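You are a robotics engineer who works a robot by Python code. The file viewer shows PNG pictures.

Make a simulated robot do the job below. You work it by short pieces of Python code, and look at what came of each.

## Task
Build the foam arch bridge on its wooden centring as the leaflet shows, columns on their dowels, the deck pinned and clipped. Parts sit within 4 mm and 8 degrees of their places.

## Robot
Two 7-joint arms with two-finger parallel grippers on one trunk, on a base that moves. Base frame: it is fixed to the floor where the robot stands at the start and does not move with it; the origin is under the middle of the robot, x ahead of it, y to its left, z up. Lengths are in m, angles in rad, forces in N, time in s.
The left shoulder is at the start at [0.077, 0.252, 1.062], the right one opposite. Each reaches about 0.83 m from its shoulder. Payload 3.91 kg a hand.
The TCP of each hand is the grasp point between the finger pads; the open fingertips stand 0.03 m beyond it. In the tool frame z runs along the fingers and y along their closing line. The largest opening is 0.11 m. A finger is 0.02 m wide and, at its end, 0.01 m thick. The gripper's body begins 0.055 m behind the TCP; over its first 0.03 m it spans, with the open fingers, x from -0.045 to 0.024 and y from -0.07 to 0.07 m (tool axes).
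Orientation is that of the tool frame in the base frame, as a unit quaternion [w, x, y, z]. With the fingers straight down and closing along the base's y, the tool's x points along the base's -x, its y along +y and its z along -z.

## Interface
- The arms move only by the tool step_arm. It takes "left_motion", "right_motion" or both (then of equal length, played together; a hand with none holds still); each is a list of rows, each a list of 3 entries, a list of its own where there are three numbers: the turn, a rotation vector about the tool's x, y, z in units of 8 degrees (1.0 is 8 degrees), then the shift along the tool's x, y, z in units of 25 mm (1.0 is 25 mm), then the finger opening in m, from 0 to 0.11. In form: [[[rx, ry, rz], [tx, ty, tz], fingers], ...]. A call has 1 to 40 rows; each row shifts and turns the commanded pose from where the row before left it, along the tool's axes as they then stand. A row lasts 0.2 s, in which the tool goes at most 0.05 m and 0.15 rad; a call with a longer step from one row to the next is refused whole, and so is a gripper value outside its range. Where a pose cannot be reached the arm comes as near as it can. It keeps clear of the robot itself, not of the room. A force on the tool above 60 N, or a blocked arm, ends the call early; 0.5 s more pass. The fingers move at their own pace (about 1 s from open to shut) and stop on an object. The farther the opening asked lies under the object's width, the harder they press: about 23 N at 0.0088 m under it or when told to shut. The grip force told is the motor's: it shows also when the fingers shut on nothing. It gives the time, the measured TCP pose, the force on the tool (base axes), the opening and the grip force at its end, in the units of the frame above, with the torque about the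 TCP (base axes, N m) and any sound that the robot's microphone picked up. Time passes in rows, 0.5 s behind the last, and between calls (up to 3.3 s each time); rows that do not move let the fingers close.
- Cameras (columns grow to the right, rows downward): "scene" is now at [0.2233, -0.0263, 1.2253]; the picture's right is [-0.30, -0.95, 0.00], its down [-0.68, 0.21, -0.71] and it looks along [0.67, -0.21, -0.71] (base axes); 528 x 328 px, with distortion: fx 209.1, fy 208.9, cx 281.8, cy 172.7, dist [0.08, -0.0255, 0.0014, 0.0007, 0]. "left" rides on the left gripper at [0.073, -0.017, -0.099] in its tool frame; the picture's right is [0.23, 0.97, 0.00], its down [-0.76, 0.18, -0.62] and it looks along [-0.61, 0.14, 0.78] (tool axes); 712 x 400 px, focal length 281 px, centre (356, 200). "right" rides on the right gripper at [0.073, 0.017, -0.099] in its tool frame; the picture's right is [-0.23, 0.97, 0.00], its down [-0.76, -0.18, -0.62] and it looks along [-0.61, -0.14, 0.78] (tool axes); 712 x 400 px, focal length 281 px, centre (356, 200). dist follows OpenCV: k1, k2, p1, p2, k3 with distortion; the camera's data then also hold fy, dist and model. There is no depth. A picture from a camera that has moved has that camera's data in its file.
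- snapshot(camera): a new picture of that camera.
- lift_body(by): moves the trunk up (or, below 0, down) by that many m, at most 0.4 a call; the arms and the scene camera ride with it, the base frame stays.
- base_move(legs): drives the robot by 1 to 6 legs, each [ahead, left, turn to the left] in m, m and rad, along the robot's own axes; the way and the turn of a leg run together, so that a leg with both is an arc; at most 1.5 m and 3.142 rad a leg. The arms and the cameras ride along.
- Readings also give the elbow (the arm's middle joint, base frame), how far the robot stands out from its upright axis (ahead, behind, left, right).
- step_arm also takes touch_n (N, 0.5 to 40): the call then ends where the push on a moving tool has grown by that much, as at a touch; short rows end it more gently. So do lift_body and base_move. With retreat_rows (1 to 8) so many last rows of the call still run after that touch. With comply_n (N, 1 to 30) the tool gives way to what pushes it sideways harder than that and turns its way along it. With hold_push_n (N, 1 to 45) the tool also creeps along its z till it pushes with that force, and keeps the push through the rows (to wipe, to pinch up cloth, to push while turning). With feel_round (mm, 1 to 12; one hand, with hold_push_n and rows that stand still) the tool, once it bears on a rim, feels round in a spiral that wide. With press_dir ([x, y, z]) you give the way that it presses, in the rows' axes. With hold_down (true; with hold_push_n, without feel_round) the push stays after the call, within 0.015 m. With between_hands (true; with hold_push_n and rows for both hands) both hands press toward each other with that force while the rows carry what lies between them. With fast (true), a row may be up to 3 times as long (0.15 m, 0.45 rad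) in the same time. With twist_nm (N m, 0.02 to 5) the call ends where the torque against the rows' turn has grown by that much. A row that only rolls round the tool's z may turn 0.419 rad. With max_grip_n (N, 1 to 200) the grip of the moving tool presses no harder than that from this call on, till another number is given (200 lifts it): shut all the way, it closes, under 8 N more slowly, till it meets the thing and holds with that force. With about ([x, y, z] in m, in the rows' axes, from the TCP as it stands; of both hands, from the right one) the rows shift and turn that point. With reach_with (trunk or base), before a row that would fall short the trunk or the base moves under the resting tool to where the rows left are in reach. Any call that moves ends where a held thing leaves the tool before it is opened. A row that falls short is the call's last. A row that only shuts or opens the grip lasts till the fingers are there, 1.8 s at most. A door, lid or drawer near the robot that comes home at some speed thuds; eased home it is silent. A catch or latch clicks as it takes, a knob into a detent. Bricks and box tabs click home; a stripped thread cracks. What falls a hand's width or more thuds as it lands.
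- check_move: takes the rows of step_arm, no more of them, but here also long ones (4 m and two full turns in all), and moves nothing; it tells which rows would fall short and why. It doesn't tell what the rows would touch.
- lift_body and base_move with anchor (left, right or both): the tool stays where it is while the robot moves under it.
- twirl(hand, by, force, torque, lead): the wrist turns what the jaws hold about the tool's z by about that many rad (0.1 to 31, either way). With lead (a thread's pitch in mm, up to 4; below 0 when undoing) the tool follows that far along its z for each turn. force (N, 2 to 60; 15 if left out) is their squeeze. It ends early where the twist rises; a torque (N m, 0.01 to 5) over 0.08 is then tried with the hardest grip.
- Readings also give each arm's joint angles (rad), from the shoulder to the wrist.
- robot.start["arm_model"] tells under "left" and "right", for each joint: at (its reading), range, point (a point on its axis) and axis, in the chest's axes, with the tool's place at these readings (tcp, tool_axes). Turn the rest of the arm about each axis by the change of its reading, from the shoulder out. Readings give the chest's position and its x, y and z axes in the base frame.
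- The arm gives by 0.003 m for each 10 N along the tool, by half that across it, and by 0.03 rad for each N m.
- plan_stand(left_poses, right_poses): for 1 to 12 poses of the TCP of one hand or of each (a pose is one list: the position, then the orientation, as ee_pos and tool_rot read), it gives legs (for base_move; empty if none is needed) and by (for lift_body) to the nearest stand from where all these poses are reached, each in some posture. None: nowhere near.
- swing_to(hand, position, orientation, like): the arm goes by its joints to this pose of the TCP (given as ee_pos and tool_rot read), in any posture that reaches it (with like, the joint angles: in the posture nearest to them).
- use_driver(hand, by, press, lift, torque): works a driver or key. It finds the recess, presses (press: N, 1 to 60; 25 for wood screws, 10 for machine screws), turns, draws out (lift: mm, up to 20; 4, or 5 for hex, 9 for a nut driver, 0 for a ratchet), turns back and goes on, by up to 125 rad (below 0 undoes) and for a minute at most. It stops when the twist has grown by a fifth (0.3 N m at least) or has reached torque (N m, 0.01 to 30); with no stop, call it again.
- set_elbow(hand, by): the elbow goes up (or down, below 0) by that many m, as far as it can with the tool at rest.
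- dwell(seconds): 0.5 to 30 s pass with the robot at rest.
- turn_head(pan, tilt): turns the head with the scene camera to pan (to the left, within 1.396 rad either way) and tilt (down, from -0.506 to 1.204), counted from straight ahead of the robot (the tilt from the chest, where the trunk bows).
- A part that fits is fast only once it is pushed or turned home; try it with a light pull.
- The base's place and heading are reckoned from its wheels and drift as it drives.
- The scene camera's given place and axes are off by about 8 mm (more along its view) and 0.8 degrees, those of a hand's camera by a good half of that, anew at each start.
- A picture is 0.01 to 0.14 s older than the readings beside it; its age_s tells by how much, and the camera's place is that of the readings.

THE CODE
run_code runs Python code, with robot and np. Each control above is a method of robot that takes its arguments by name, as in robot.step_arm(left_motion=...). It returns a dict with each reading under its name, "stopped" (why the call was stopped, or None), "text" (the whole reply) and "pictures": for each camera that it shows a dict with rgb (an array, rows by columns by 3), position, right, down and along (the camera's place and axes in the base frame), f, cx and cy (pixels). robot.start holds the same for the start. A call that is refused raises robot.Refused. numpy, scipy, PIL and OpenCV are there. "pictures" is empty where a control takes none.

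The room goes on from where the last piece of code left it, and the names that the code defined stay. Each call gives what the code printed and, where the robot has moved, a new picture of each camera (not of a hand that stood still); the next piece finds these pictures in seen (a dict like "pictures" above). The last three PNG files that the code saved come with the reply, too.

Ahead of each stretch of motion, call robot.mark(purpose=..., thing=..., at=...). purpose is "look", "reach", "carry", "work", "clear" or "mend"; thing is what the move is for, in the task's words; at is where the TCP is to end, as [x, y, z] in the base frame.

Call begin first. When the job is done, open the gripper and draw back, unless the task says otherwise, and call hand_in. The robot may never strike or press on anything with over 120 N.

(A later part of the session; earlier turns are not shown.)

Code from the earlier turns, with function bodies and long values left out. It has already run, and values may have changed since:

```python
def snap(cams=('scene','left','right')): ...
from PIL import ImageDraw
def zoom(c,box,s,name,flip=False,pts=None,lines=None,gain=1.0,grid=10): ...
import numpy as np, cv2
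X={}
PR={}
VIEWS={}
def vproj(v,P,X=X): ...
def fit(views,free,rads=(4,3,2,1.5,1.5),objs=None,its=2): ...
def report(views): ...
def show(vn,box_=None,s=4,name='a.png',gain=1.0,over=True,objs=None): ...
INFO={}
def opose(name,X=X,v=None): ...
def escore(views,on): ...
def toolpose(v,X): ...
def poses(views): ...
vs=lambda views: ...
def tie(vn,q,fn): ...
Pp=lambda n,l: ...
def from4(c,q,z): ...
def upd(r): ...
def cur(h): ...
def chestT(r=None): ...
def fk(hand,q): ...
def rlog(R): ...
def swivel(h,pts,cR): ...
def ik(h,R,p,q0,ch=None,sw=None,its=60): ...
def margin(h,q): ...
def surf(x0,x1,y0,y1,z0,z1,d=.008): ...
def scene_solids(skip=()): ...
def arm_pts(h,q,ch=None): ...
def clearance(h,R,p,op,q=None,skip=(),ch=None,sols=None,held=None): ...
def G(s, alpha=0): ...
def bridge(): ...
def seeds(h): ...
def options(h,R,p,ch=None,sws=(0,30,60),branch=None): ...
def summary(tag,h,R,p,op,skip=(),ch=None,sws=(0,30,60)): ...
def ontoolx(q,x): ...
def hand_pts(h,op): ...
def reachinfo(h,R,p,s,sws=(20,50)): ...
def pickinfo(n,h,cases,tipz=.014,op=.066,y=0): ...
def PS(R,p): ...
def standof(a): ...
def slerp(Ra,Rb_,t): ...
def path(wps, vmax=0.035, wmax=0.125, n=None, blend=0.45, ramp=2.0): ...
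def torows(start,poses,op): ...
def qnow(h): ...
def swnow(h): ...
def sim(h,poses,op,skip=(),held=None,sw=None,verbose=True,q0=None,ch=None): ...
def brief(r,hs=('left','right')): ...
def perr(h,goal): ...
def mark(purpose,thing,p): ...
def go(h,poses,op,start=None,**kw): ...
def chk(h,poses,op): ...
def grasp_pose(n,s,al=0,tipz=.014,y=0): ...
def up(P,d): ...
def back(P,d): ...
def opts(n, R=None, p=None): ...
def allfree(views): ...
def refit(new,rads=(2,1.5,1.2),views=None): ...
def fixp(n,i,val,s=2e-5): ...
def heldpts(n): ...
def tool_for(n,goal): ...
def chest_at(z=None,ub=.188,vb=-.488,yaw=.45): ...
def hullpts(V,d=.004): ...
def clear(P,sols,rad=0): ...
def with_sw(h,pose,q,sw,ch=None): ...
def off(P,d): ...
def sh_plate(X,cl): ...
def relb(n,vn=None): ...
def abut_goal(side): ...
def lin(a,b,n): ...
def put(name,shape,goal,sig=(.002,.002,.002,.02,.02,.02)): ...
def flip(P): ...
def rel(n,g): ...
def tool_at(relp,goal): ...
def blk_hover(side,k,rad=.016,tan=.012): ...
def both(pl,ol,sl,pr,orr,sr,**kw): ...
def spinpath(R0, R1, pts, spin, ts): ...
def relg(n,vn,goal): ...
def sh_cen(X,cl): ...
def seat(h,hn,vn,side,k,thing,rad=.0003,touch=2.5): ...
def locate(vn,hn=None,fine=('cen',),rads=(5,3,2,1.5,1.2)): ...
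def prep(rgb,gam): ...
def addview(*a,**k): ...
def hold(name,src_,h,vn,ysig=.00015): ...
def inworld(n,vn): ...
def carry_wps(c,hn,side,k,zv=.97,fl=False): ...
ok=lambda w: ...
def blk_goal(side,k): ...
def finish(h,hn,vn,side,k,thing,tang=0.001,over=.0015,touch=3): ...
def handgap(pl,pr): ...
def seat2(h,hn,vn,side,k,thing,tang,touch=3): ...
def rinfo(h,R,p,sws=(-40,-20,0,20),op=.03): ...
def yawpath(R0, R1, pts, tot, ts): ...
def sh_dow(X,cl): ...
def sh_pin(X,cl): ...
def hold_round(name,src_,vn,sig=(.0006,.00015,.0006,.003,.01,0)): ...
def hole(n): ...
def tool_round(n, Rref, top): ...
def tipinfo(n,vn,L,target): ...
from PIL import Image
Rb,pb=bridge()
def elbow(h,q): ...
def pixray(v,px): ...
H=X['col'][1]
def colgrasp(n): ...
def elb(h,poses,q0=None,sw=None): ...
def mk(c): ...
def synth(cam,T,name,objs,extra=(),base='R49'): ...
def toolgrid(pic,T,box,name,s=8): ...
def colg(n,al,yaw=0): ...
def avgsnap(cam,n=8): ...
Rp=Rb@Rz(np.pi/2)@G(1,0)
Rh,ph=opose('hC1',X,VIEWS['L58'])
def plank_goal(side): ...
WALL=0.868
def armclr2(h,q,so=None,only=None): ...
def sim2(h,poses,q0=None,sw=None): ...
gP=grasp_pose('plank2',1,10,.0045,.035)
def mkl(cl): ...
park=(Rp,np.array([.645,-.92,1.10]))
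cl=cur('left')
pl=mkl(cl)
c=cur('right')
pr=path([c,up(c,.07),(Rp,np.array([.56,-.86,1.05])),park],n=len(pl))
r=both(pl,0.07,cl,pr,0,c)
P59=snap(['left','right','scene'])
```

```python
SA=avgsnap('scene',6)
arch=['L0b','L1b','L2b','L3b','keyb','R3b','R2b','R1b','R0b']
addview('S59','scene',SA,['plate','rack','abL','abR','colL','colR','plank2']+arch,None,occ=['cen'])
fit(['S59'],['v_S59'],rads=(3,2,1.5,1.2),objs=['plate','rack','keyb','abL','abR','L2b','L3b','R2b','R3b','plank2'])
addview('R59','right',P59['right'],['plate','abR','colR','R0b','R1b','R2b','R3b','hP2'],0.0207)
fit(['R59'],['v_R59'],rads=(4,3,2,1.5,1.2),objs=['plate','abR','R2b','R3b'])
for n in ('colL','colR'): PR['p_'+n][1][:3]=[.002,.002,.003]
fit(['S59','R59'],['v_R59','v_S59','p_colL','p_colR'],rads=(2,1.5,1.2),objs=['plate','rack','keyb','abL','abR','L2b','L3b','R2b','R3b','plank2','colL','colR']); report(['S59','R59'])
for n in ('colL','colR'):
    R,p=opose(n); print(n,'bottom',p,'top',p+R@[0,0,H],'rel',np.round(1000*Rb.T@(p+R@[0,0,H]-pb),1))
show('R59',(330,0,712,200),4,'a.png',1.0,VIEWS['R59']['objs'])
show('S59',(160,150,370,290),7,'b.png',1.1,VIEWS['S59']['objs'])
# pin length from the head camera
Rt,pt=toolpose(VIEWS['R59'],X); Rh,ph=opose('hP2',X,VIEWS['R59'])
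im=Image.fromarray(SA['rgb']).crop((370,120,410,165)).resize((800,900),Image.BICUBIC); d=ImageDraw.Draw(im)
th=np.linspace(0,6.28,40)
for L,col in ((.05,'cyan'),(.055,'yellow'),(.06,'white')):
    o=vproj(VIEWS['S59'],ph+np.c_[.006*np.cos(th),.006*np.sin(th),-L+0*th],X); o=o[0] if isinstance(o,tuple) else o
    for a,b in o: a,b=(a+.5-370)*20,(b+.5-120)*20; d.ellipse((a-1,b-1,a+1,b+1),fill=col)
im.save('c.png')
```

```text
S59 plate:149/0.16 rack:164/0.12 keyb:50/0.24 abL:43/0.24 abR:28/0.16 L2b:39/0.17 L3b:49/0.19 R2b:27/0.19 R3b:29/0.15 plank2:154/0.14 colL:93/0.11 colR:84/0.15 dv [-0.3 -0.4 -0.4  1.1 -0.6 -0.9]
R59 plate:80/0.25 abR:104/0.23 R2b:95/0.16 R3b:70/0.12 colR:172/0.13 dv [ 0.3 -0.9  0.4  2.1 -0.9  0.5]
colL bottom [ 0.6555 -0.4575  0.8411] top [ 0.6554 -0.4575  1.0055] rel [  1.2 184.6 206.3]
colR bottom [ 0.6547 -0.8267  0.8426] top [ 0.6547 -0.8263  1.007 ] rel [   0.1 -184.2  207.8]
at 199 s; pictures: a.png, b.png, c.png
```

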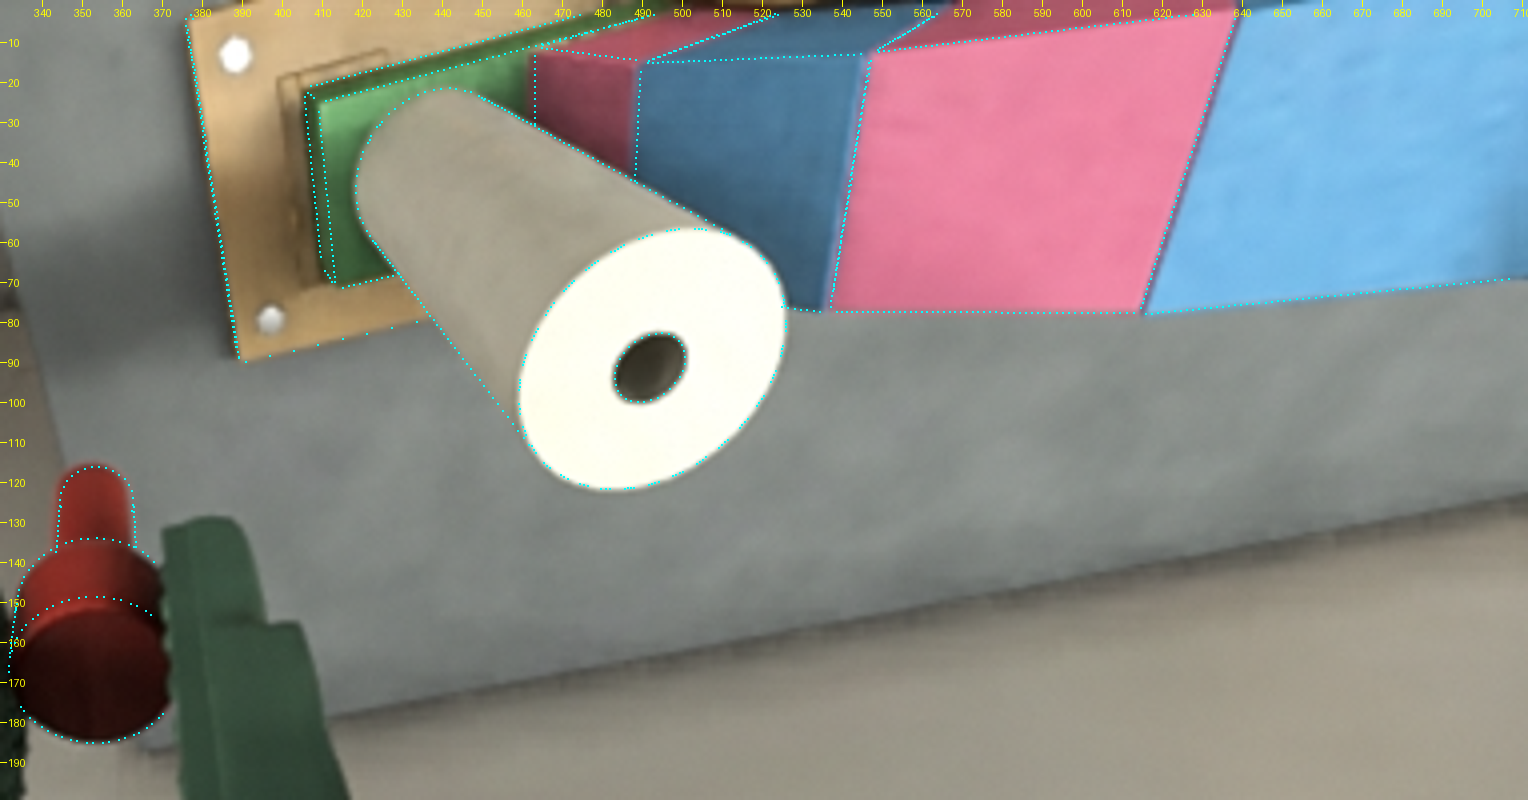

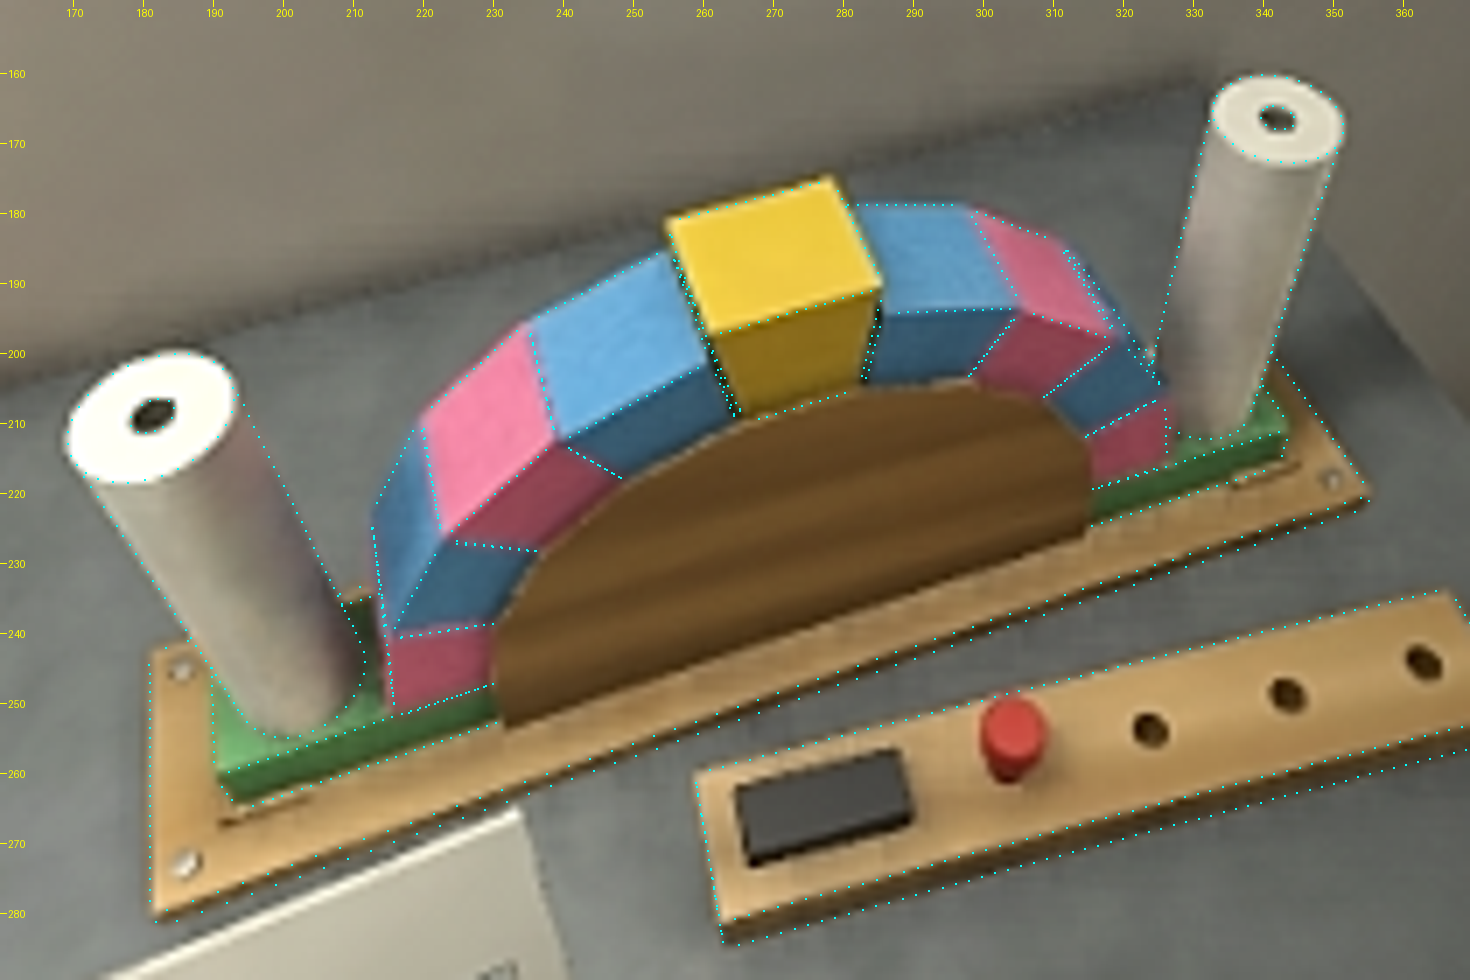

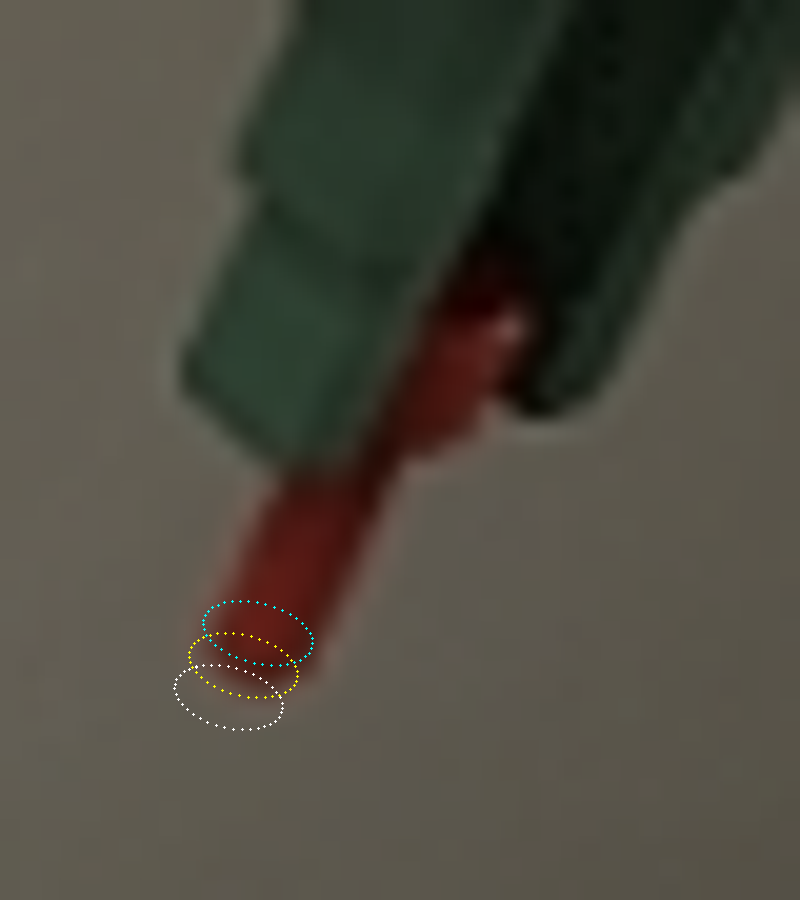

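```python
X['pin'][3]=0.040; 
addview('L59','left',P59['left'],['plank2','plank1'],0.0696)
fit(['L59'],['v_L59'],rads=(5,3,2,1.5,1.2),objs=['plank2']); report(['L59'])
show('L59',(0,0,712,300),2,'a.png',1.1,['plank2','plank1'])
sl=toolpose(VIEWS['L59'],X); gP=grasp_pose('plank2',1,10,.005,.035); print(sl[1]-gP[1])
pl=path([sl,up(gP,.018),gP],vmax=.018); w,q=sim('left',pl,0.07); sim2('left',pl)
mark('reach','deck plank',gP[1])
r=go('left',pl+[gP],[0.07]*(len(pl)-1)+[0.062,0],start=sl); brief(r,('left',)); perr('left',gP)
P60=snap(['left','scene'])
addview('L60','left',P60['left'],['plank2'],r['left_opening'])
show('L60',(0,0,712,300),2,'b.png',1.1,['plank2'])
```

```text
L59 plank2:183/0.11 dv [-0.8 -0.8  0.1  0.4  0.3  1. ]
[-0.0036  0.0026  0.0447]
left 5 rows sw None fing 3 table@4 body 16 wall@3 cam 84 wall@3 arm 24 wall@2 | ikerr 0.0002 end q [ 1.8   1.1  -1.94  1.32  1.81 -1.   -1.09] swivel 20 minmargin j3 0.63
   arm2 upper 41 leaf@4 elbow 52 leaf@4 fore 80 leaf@4 cuff 85 wall@4 wrist 24 wall@2 sw 20 margin 0.63 [ 1.8   1.1  -1.94  1.32  1.81 -1.   -1.09] elbow [ 0.523 -0.04   1.161]
left t=201.3 p [ 0.7873 -0.1612  0.8356] open 0.0497 grip 10.8 F [-0.1 -0.1 -0.5] q [1.857, 1.101, -1.991, 1.337, 1.833, -0.995, -1.094] sw 22 armclr (0.0244, 'wall')
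stopped: None | chest [ 0.219 -0.52   1.196] | ["left joints allow a turn about the tool's z of: [1.92, -4.189]"]
left err mm [-0.6  0.1  1.9] deg [-0.01 -0.01 -0.27]
at 201 s; pictures: scene, left, a.png, b.png
```

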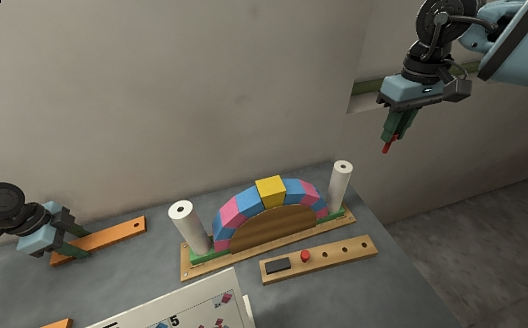

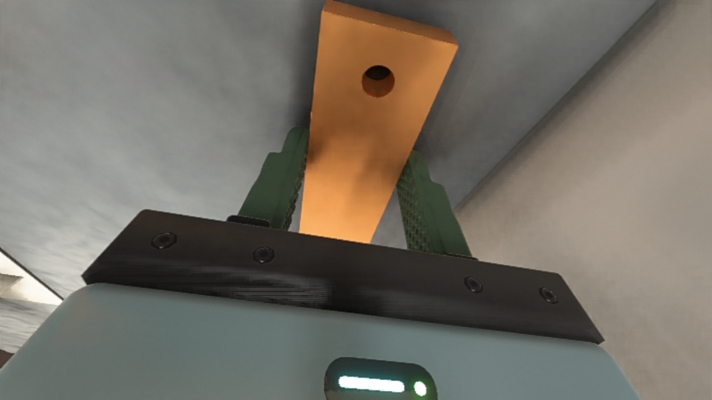

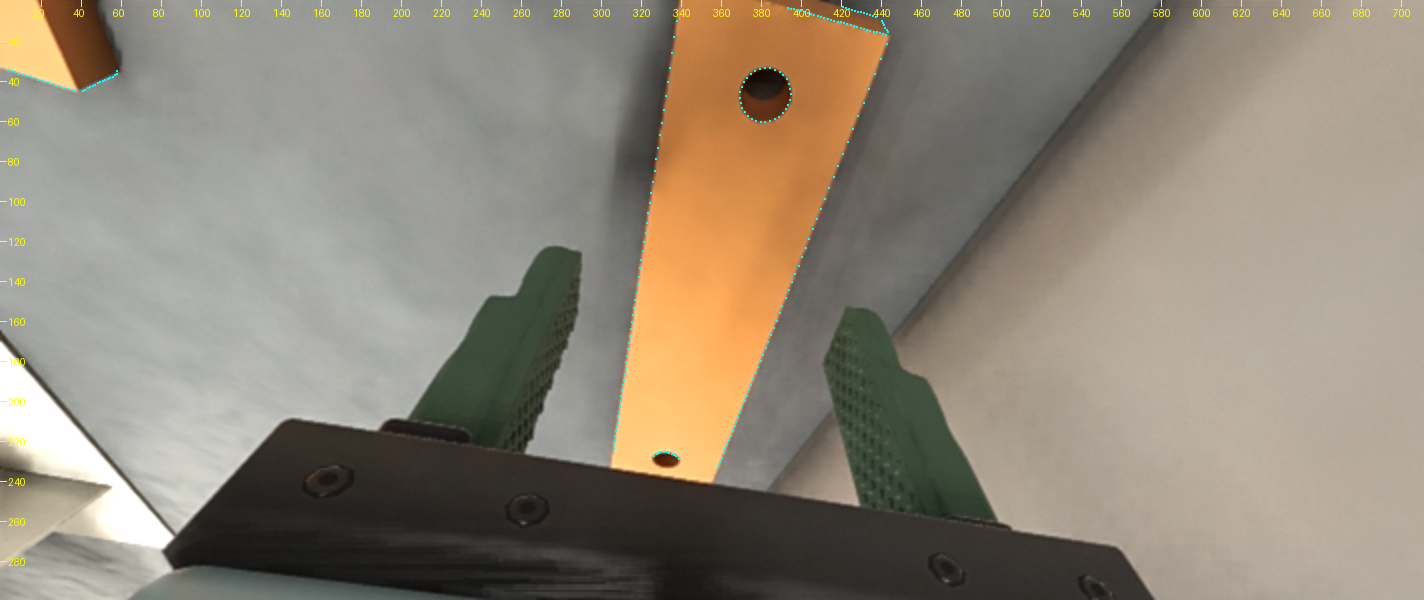

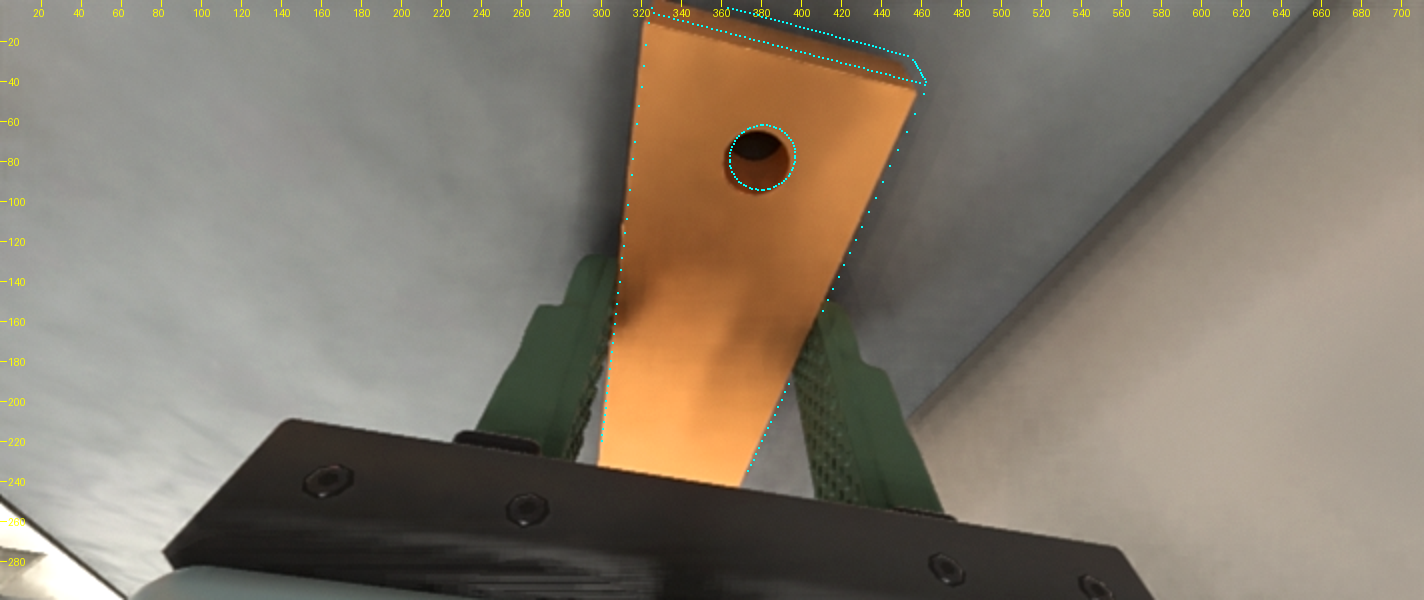

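```python
hold('hK2','plank2','left','L60'); VIEWS['L60']['objs']=['hK2']; print(X['p_hK2'],PR['p_hK2'][1])
PR['p_hK2'][1][:]=[.002,.0003,.0015,.003,.006,.003]
fit(['L60'],['p_hK2'],rads=(5,3,2,1.5,1.2)); report(['L60']); inworld('hK2','L60')
show('L60',(260,0,500,250),4,'a.png',1.1,['hK2'])
def coltop(n): R,p=opose(n); return p+R@[0,0,H]
def plank_goal(side):
    ct=coltop('colL' if side>0 else 'colR'); kc=np.array([pb[0]+.0003,pb[1]+side*.02,0])
    d=ct[:2]-kc[:2]; d/=np.linalg.norm(d); ey=np.r_[d,0]*side; zk=1.0045; ey[2]=side*(ct[2]-zk)/.135; ey/=np.linalg.norm(ey); ex=np.cross(ey,[0,0,1.]); ex/=np.linalg.norm(ex)
    R=np.array([ex,ey,np.cross(ex,ey)]).T; return R,ct-side*.0825*ey
gl=plank_goal(1); print(gl); tK=tool_for('hK2',gl); c=cur('left')
pl=path([c,off(c,[-.015,0,.06]),(slerp(c[0],tK[0],.5),np.array([.725,-.24,1.07])),off(tK,[0,.03,.045]),up(tK,.013)],wmax=.12)
w,q=sim('left',pl[1:],0.05,held=heldpts('hK2')); sim2('left',pl)
```

```text
[-0.0328  0.      0.0408  0.      0.      0.    ] [0.001  0.0001 0.001  0.003  0.006  0.003 ]
L60 hK2:206/0.12 dv [0. 0. 0. 0. 0. 0.]
hK2 world [ 0.7925 -0.2029  0.7985] [ 7.41  0.01 -0.11] in hand [-34.3   0.1  41.8  -0.1  -1.9  -4.6]
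(array([[ 1.    ,  0.004 , -0.    ],
       [-0.004 ,  1.    , -0.0071],
       [ 0.    ,  0.0071,  1.    ]]), array([ 0.655 , -0.54  ,  1.0049]))
left 16 rows sw None fing 22 colL@15 body 25 wall@0 cam 93 wall@0 held 12 keyb@15 arm 33 wall@0 | ikerr 0.0001 end q [ 2.27  0.64 -1.82  1.94  1.82 -1.27 -0.11] swivel 13 minmargin j4 0.53
   arm2 upper 45 leaf@0 elbow 58 leaf@0 fore 85 leaf@0 cuff 88 wall@0 wrist 27 wall@0 sw 13 margin 0.53 [ 2.27  0.64 -1.81  1.94  1.82 -1.27 -0.11] elbow [ 0.596 -0.166  1.274]
at 201 s; pictures: a.png
```

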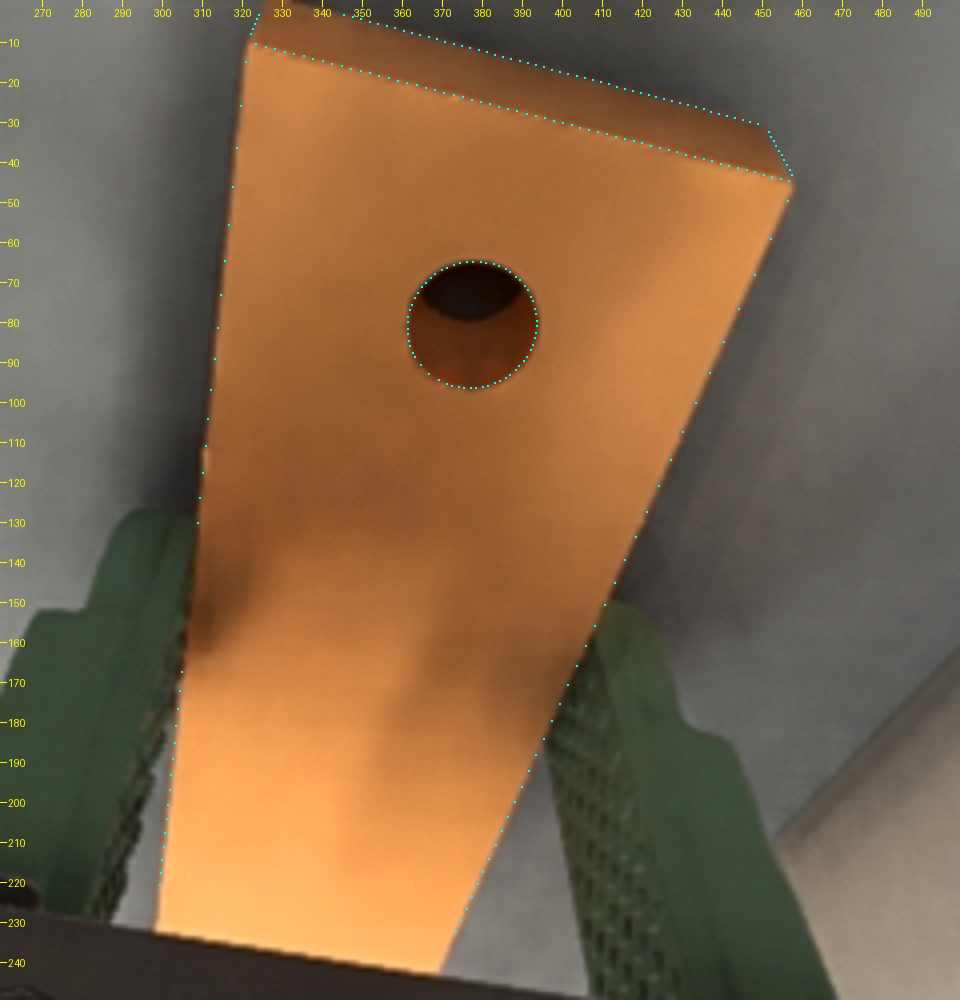

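```python
pl=path([c,off(c,[-.015,0,.06]),(slerp(c[0],tK[0],.5),np.array([.725,-.24,1.08])),off(tK,[0,.03,.05]),up(tK,.013)],wmax=.12)
mark('carry','deck plank onto the left column and the keystone',tK[1])
r=go('left',pl,0); brief(r,('left',)); perr('left',pl[-1])
P61=snap(['left','right']); SA=avgsnap('scene',5)
addview('L61','left',P61['left'],['plate','abL','colL','L1b','L2b','L3b','keyb','hK2'],r['left_opening'],occ=['L0b','cen'])
fit(['L61'],['p_hK2'],rads=(3,2,1.5,1.2),objs=['hK2'])
fit(['L61'],['v_L61'],rads=(5,3,2,1.5,1.2),objs=['plate','abL','colL']); report(['L61']); print(relg('hK2','L61',gl))
show('L61',(200,0,560,250),4,'a.png',1.1,VIEWS['L61']['objs'])
zoom(SA,(150,140,370,290),6,'b.png',1.1)
```

```text
left t=205.3 p [ 0.6573 -0.4999  1.0517] open 0.0493 grip 10.9 F [1.1 0.5 0.1] q [2.25, 0.637, -1.798, 1.932, 1.806, -1.29, -0.101] sw 12 armclr (0.1075, 'leaf')
stopped: None | chest [ 0.22  -0.52   1.195] | ["left joints allow a turn about the tool's z of: [2.793, -3.491]"]
left err mm [ 2.1 -0.7 -1.6] deg [ 0.21 -0.07  0.36]
L61 hK2:198/0.31 plate:23/0.16 colL:18/0.18 dv [ 0.1 -0.2  0.2  0.9 -0.  -0.4]
('depth,tang,rad mm', array([ 1.8, -0.5,  9.6]), 'deg', array([0.69, 0.04, 0.45]))
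at 205 s; pictures: scene, left, a.png, b.png
```

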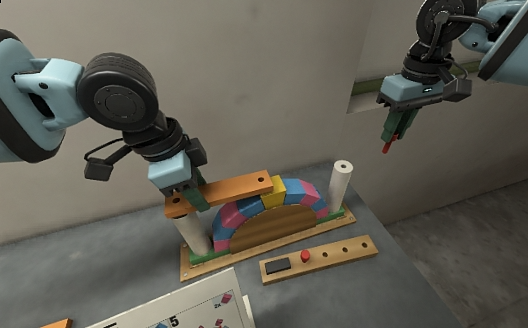

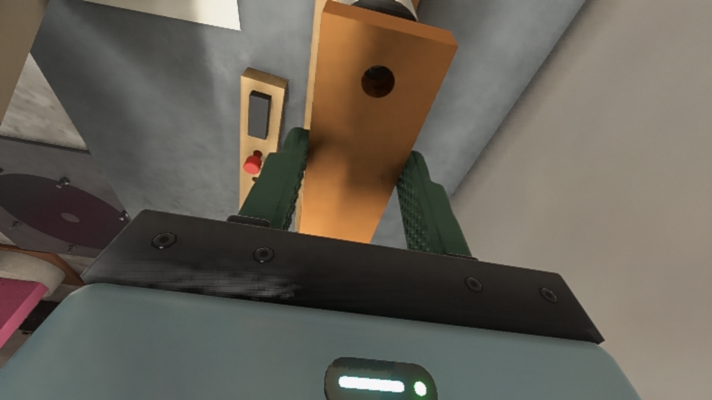

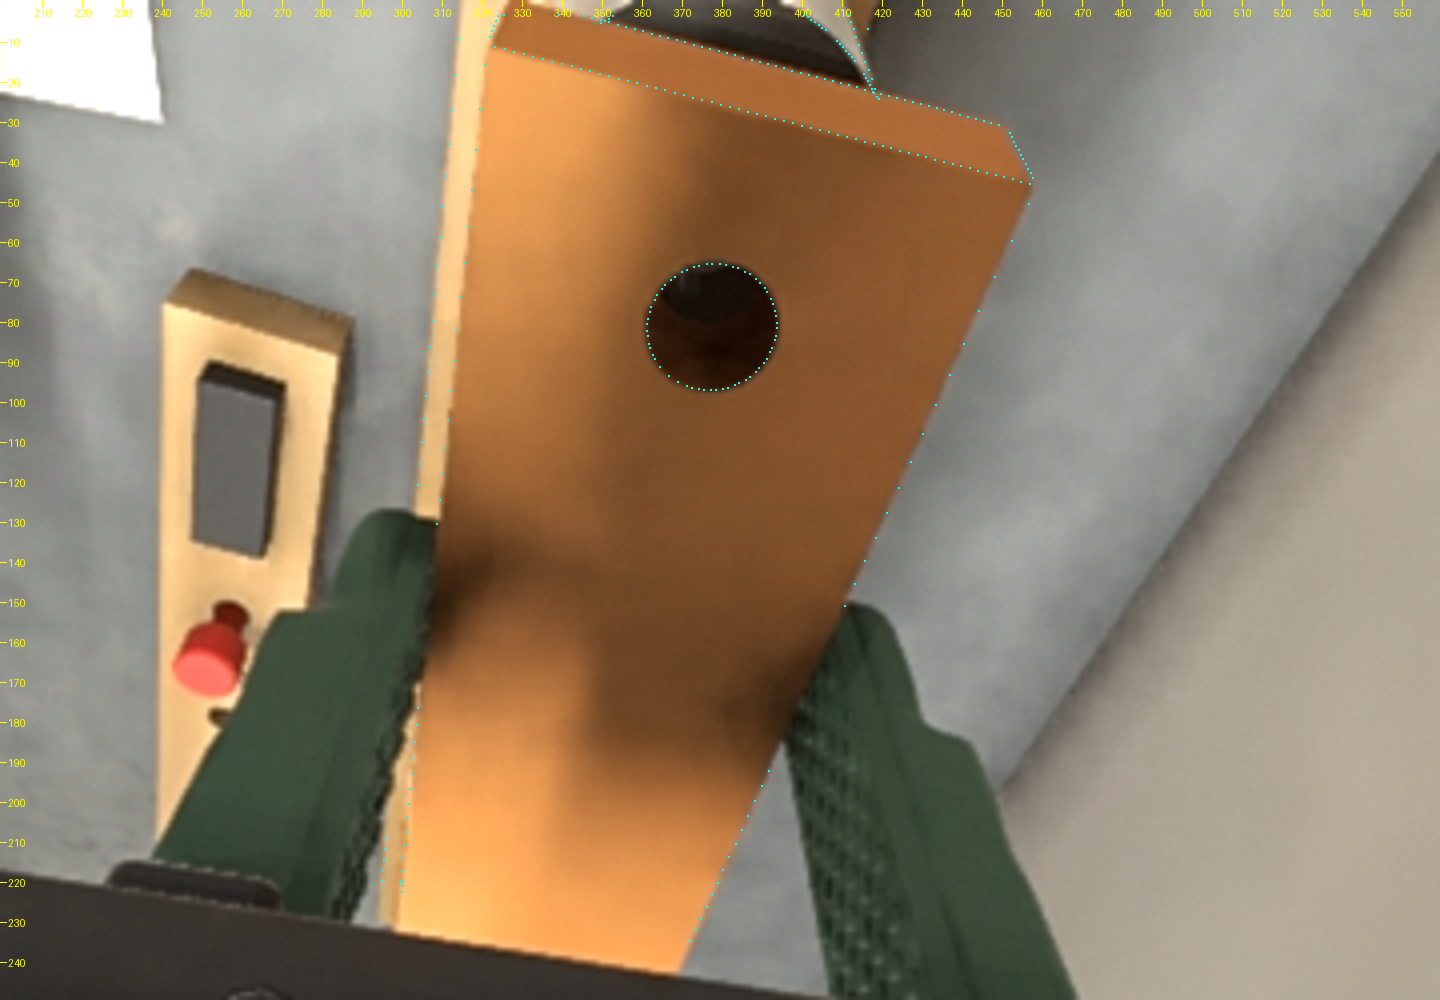

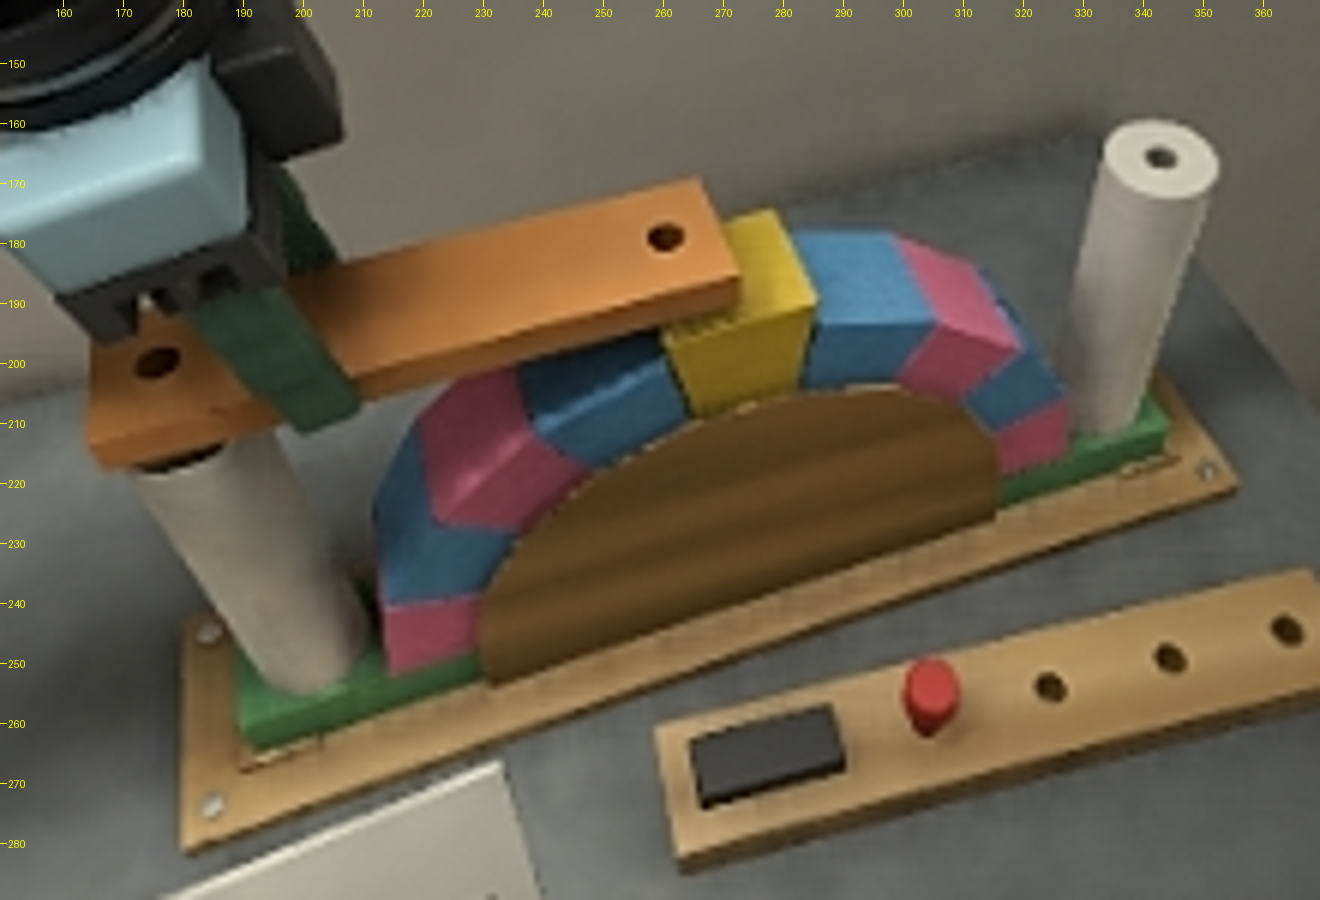

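```python
VIEWS['L61']['objs']+=['rack','clip','pin1']
fit(['L61'],['v_L61'],rads=(3,2,1.5,1.2),objs=['plate','abL','colL','rack','clip','pin1']); report(['L61']); print(relg('hK2','L61',gl))
def headcheck(sn,pic,shape,pose,objs,goal,sig=(.003,.003,.0007,.005,.005,.02),box=(150,140,370,290),name='b.png',extra=()):
    put('tmpK',shape,pose,sig=sig); INFO['tmpK']['gone']=False
    addview(sn,'scene',pic,list(objs)+list(extra)+['tmpK'],None,occ=['cen']+[a for a in arch if a not in objs])
    X['v_'+sn][:]=X['v_S59']
    fit([sn],['v_'+sn],rads=(3,2,1.5,1.2),objs=list(objs)); fit([sn],['p_tmpK'],rads=(2,1.5,1.2,1.2),objs=['tmpK']); report([sn]); print('head:',relg('tmpK',None,goal))
    show(sn,box,6,name,1.1,VIEWS[sn]['objs']); INFO['tmpK']['gone']=True
headcheck('S61',SA,'plank',opose('hK2',X,VIEWS['L61']),['plate','rack','abL','abR','R2b','R3b','keyb','colR','colL'],gl)
show('L61',(200,0,560,250),4,'a.png',1.1,VIEWS['L61']['objs'])
```

```text
L61 hK2:198/0.31 plate:23/0.22 colL:18/0.18 rack:94/0.15 clip:65/0.23 dv [ 0.4 -0.3  0.4  1.4 -1.7 -1.9]
('depth,tang,rad mm', array([ 2.1, -0.6, 10. ]), 'deg', array([0.6 , 0.09, 0.53]))
S61 plate:149/0.20 rack:166/0.11 abL:42/0.19 abR:29/0.24 R2b:27/0.22 R3b:30/0.15 keyb:39/0.19 colR:82/0.17 colL:53/0.11 tmpK:162/0.12 dv [ 0.  -0.3 -0.   0.4 -0.6 -2.3]
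head: ('depth,tang,rad mm', array([ 2.3, -0.9,  9.9]), 'deg', array([0.58, 0.09, 0.79]))
at 205 s; pictures: b.png, a.png
```

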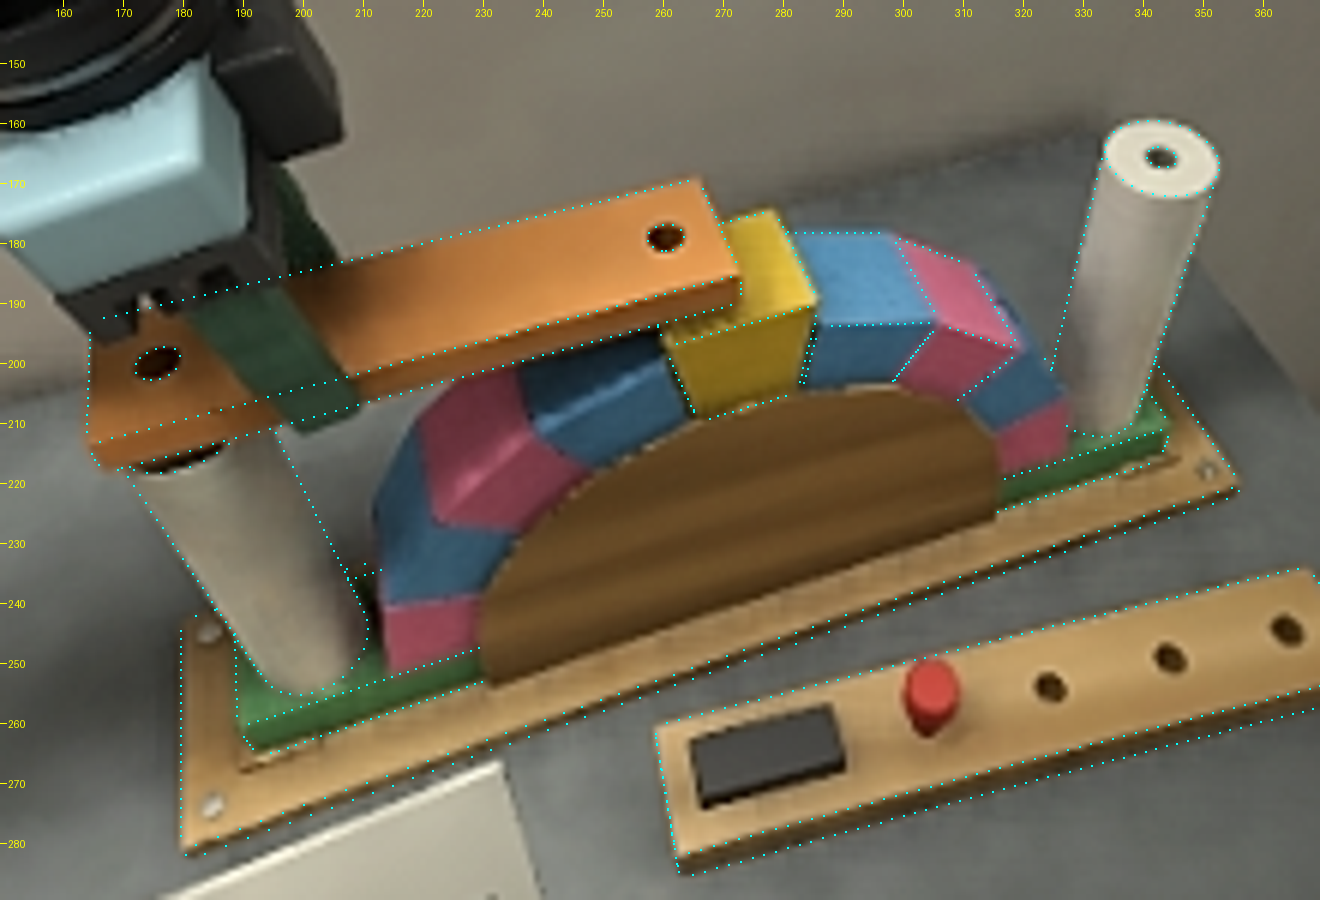

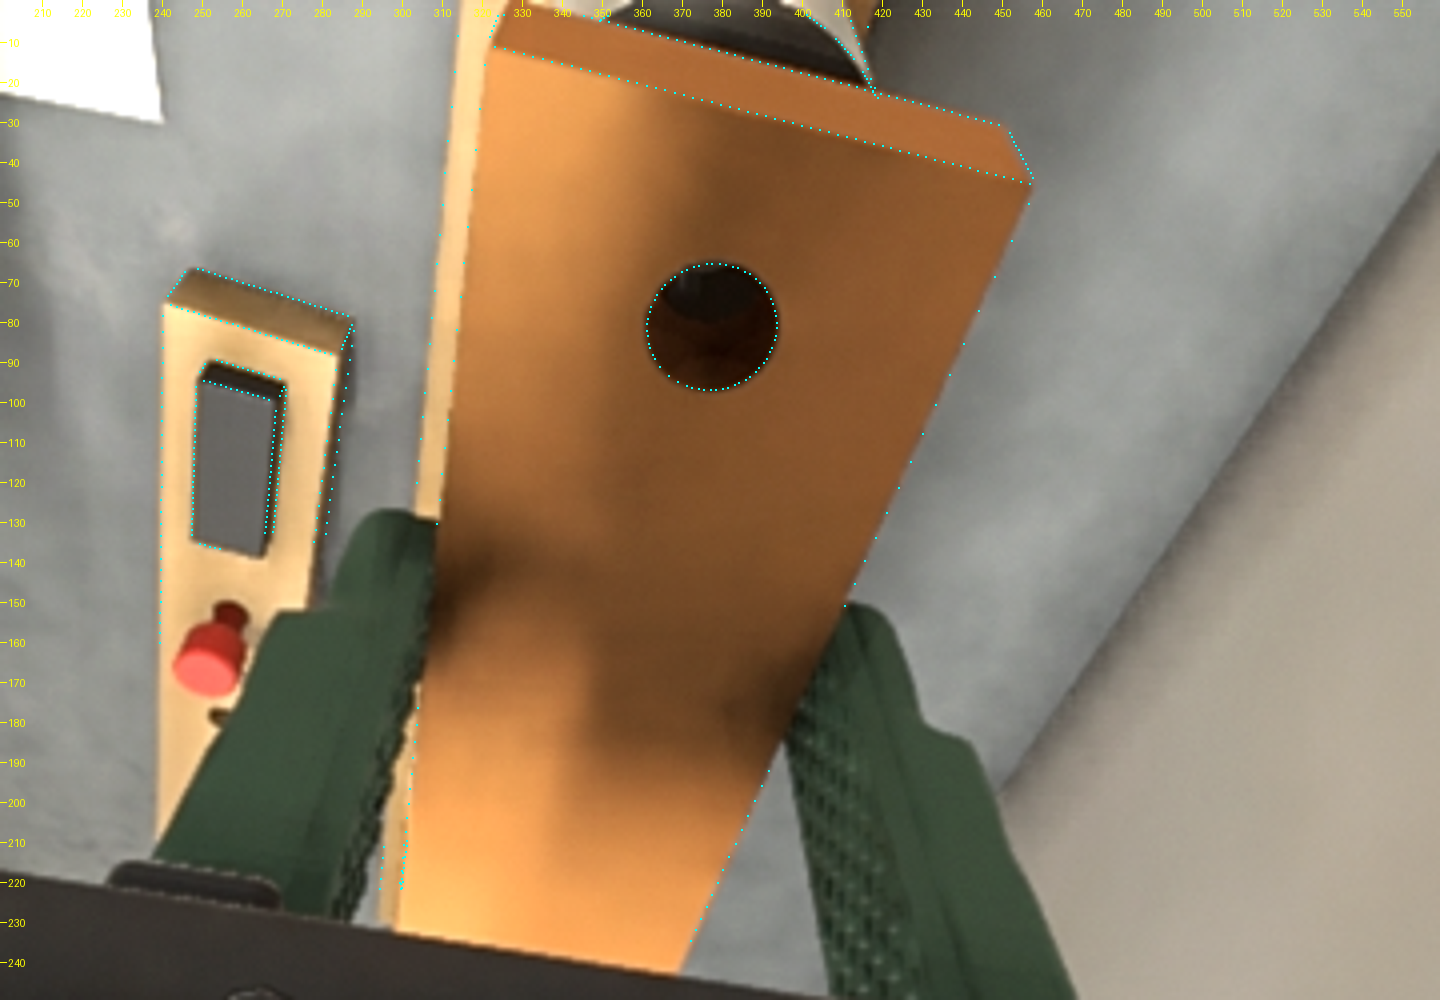

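```python
def corr(h,est,goal,dz=0):
    # tool pose that moves the held part from `est` to `goal` (+dz)
    c=cur(h); D=goal[0]@est[0].T; return c,(D@c[0],D@(c[1]-est[1])+goal[1]+[0,0,dz])
def mean_pose(a,b,w=.5): return slerp(a[0],b[0],w),a[1]+(b[1]-a[1])*w
est=mean_pose(opose('hK2',X,VIEWS['L61']),opose('tmpK'))
c,t=corr('left',est,gl,.002)
mark('carry','deck plank onto the left column and the keystone',up(t,-.002)[1])
r=go('left',lin(c,up(t,.002),2)+[t],0); brief(r,('left',)); perr('left',t)
P62=snap(['left']); SA=avgsnap('scene',5)
def plankview(vn,pic,hn,goal,objs,op):
    addview(vn,'left',pic,objs+[hn],op,occ=['L0b','cen','L1b','L2b','L3b'])
    fit([vn],['p_'+hn],rads=(2,1.5,1.2),objs=[hn]); fit([vn],['v_'+vn],rads=(4,3,2,1.5,1.2),objs=objs); report([vn]); print('hand:',relg(hn,vn,goal))
plankview('L62',P62['left'],'hK2',gl,['plate','colL','rack','clip','pin1'],r['left_opening'])
headcheck('S62',SA,'plank',opose('hK2',X,VIEWS['L62']),['plate','rack','abL','abR','R2b','R3b','keyb','colR','colL'],gl)
show('L62',(300,0,480,130),8,'a.png',1.6,VIEWS['L62']['objs'])
```

```text
left t=206.3 p [ 0.6559 -0.4974  1.0435] open 0.0493 grip 10.7 F [0.5 0.4 0.1] q [2.232, 0.654, -1.799, 1.953, 1.784, -1.265, -0.11] sw 12 armclr (0.1049, 'leaf')
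stopped: None | chest [ 0.22  -0.52   1.195] | ["left joints allow a turn about the tool's z of: [2.793, -3.491]"]
left err mm [0.4 1.4 0.2] deg [-0.23 -0.07 -0.07]
L62 hK2:196/0.29 plate:30/0.26 colL:28/0.13 rack:89/0.16 clip:63/0.35 dv [ 0.8  0.8 -0.2  0.  -2.1 -2.3]
hand: ('depth,tang,rad mm', array([-0.7,  0.7,  3.1]), 'deg', array([-0.42, -0.24, -0.35]))
S62 plate:148/0.19 rack:166/0.11 abL:43/0.21 abR:29/0.29 R2b:27/0.21 R3b:30/0.15 keyb:38/0.23 colR:83/0.18 colL:42/0.14 tmpK:157/0.10 dv [ 0.  -0.2 -0.1  0.4 -0.5 -2.3]
head: ('depth,tang,rad mm', array([-0.5,  0.4,  3. ]), 'deg', array([-0.45, -0.24, -0.14]))
at 206 s; pictures: scene, left, b.png, a.png
```

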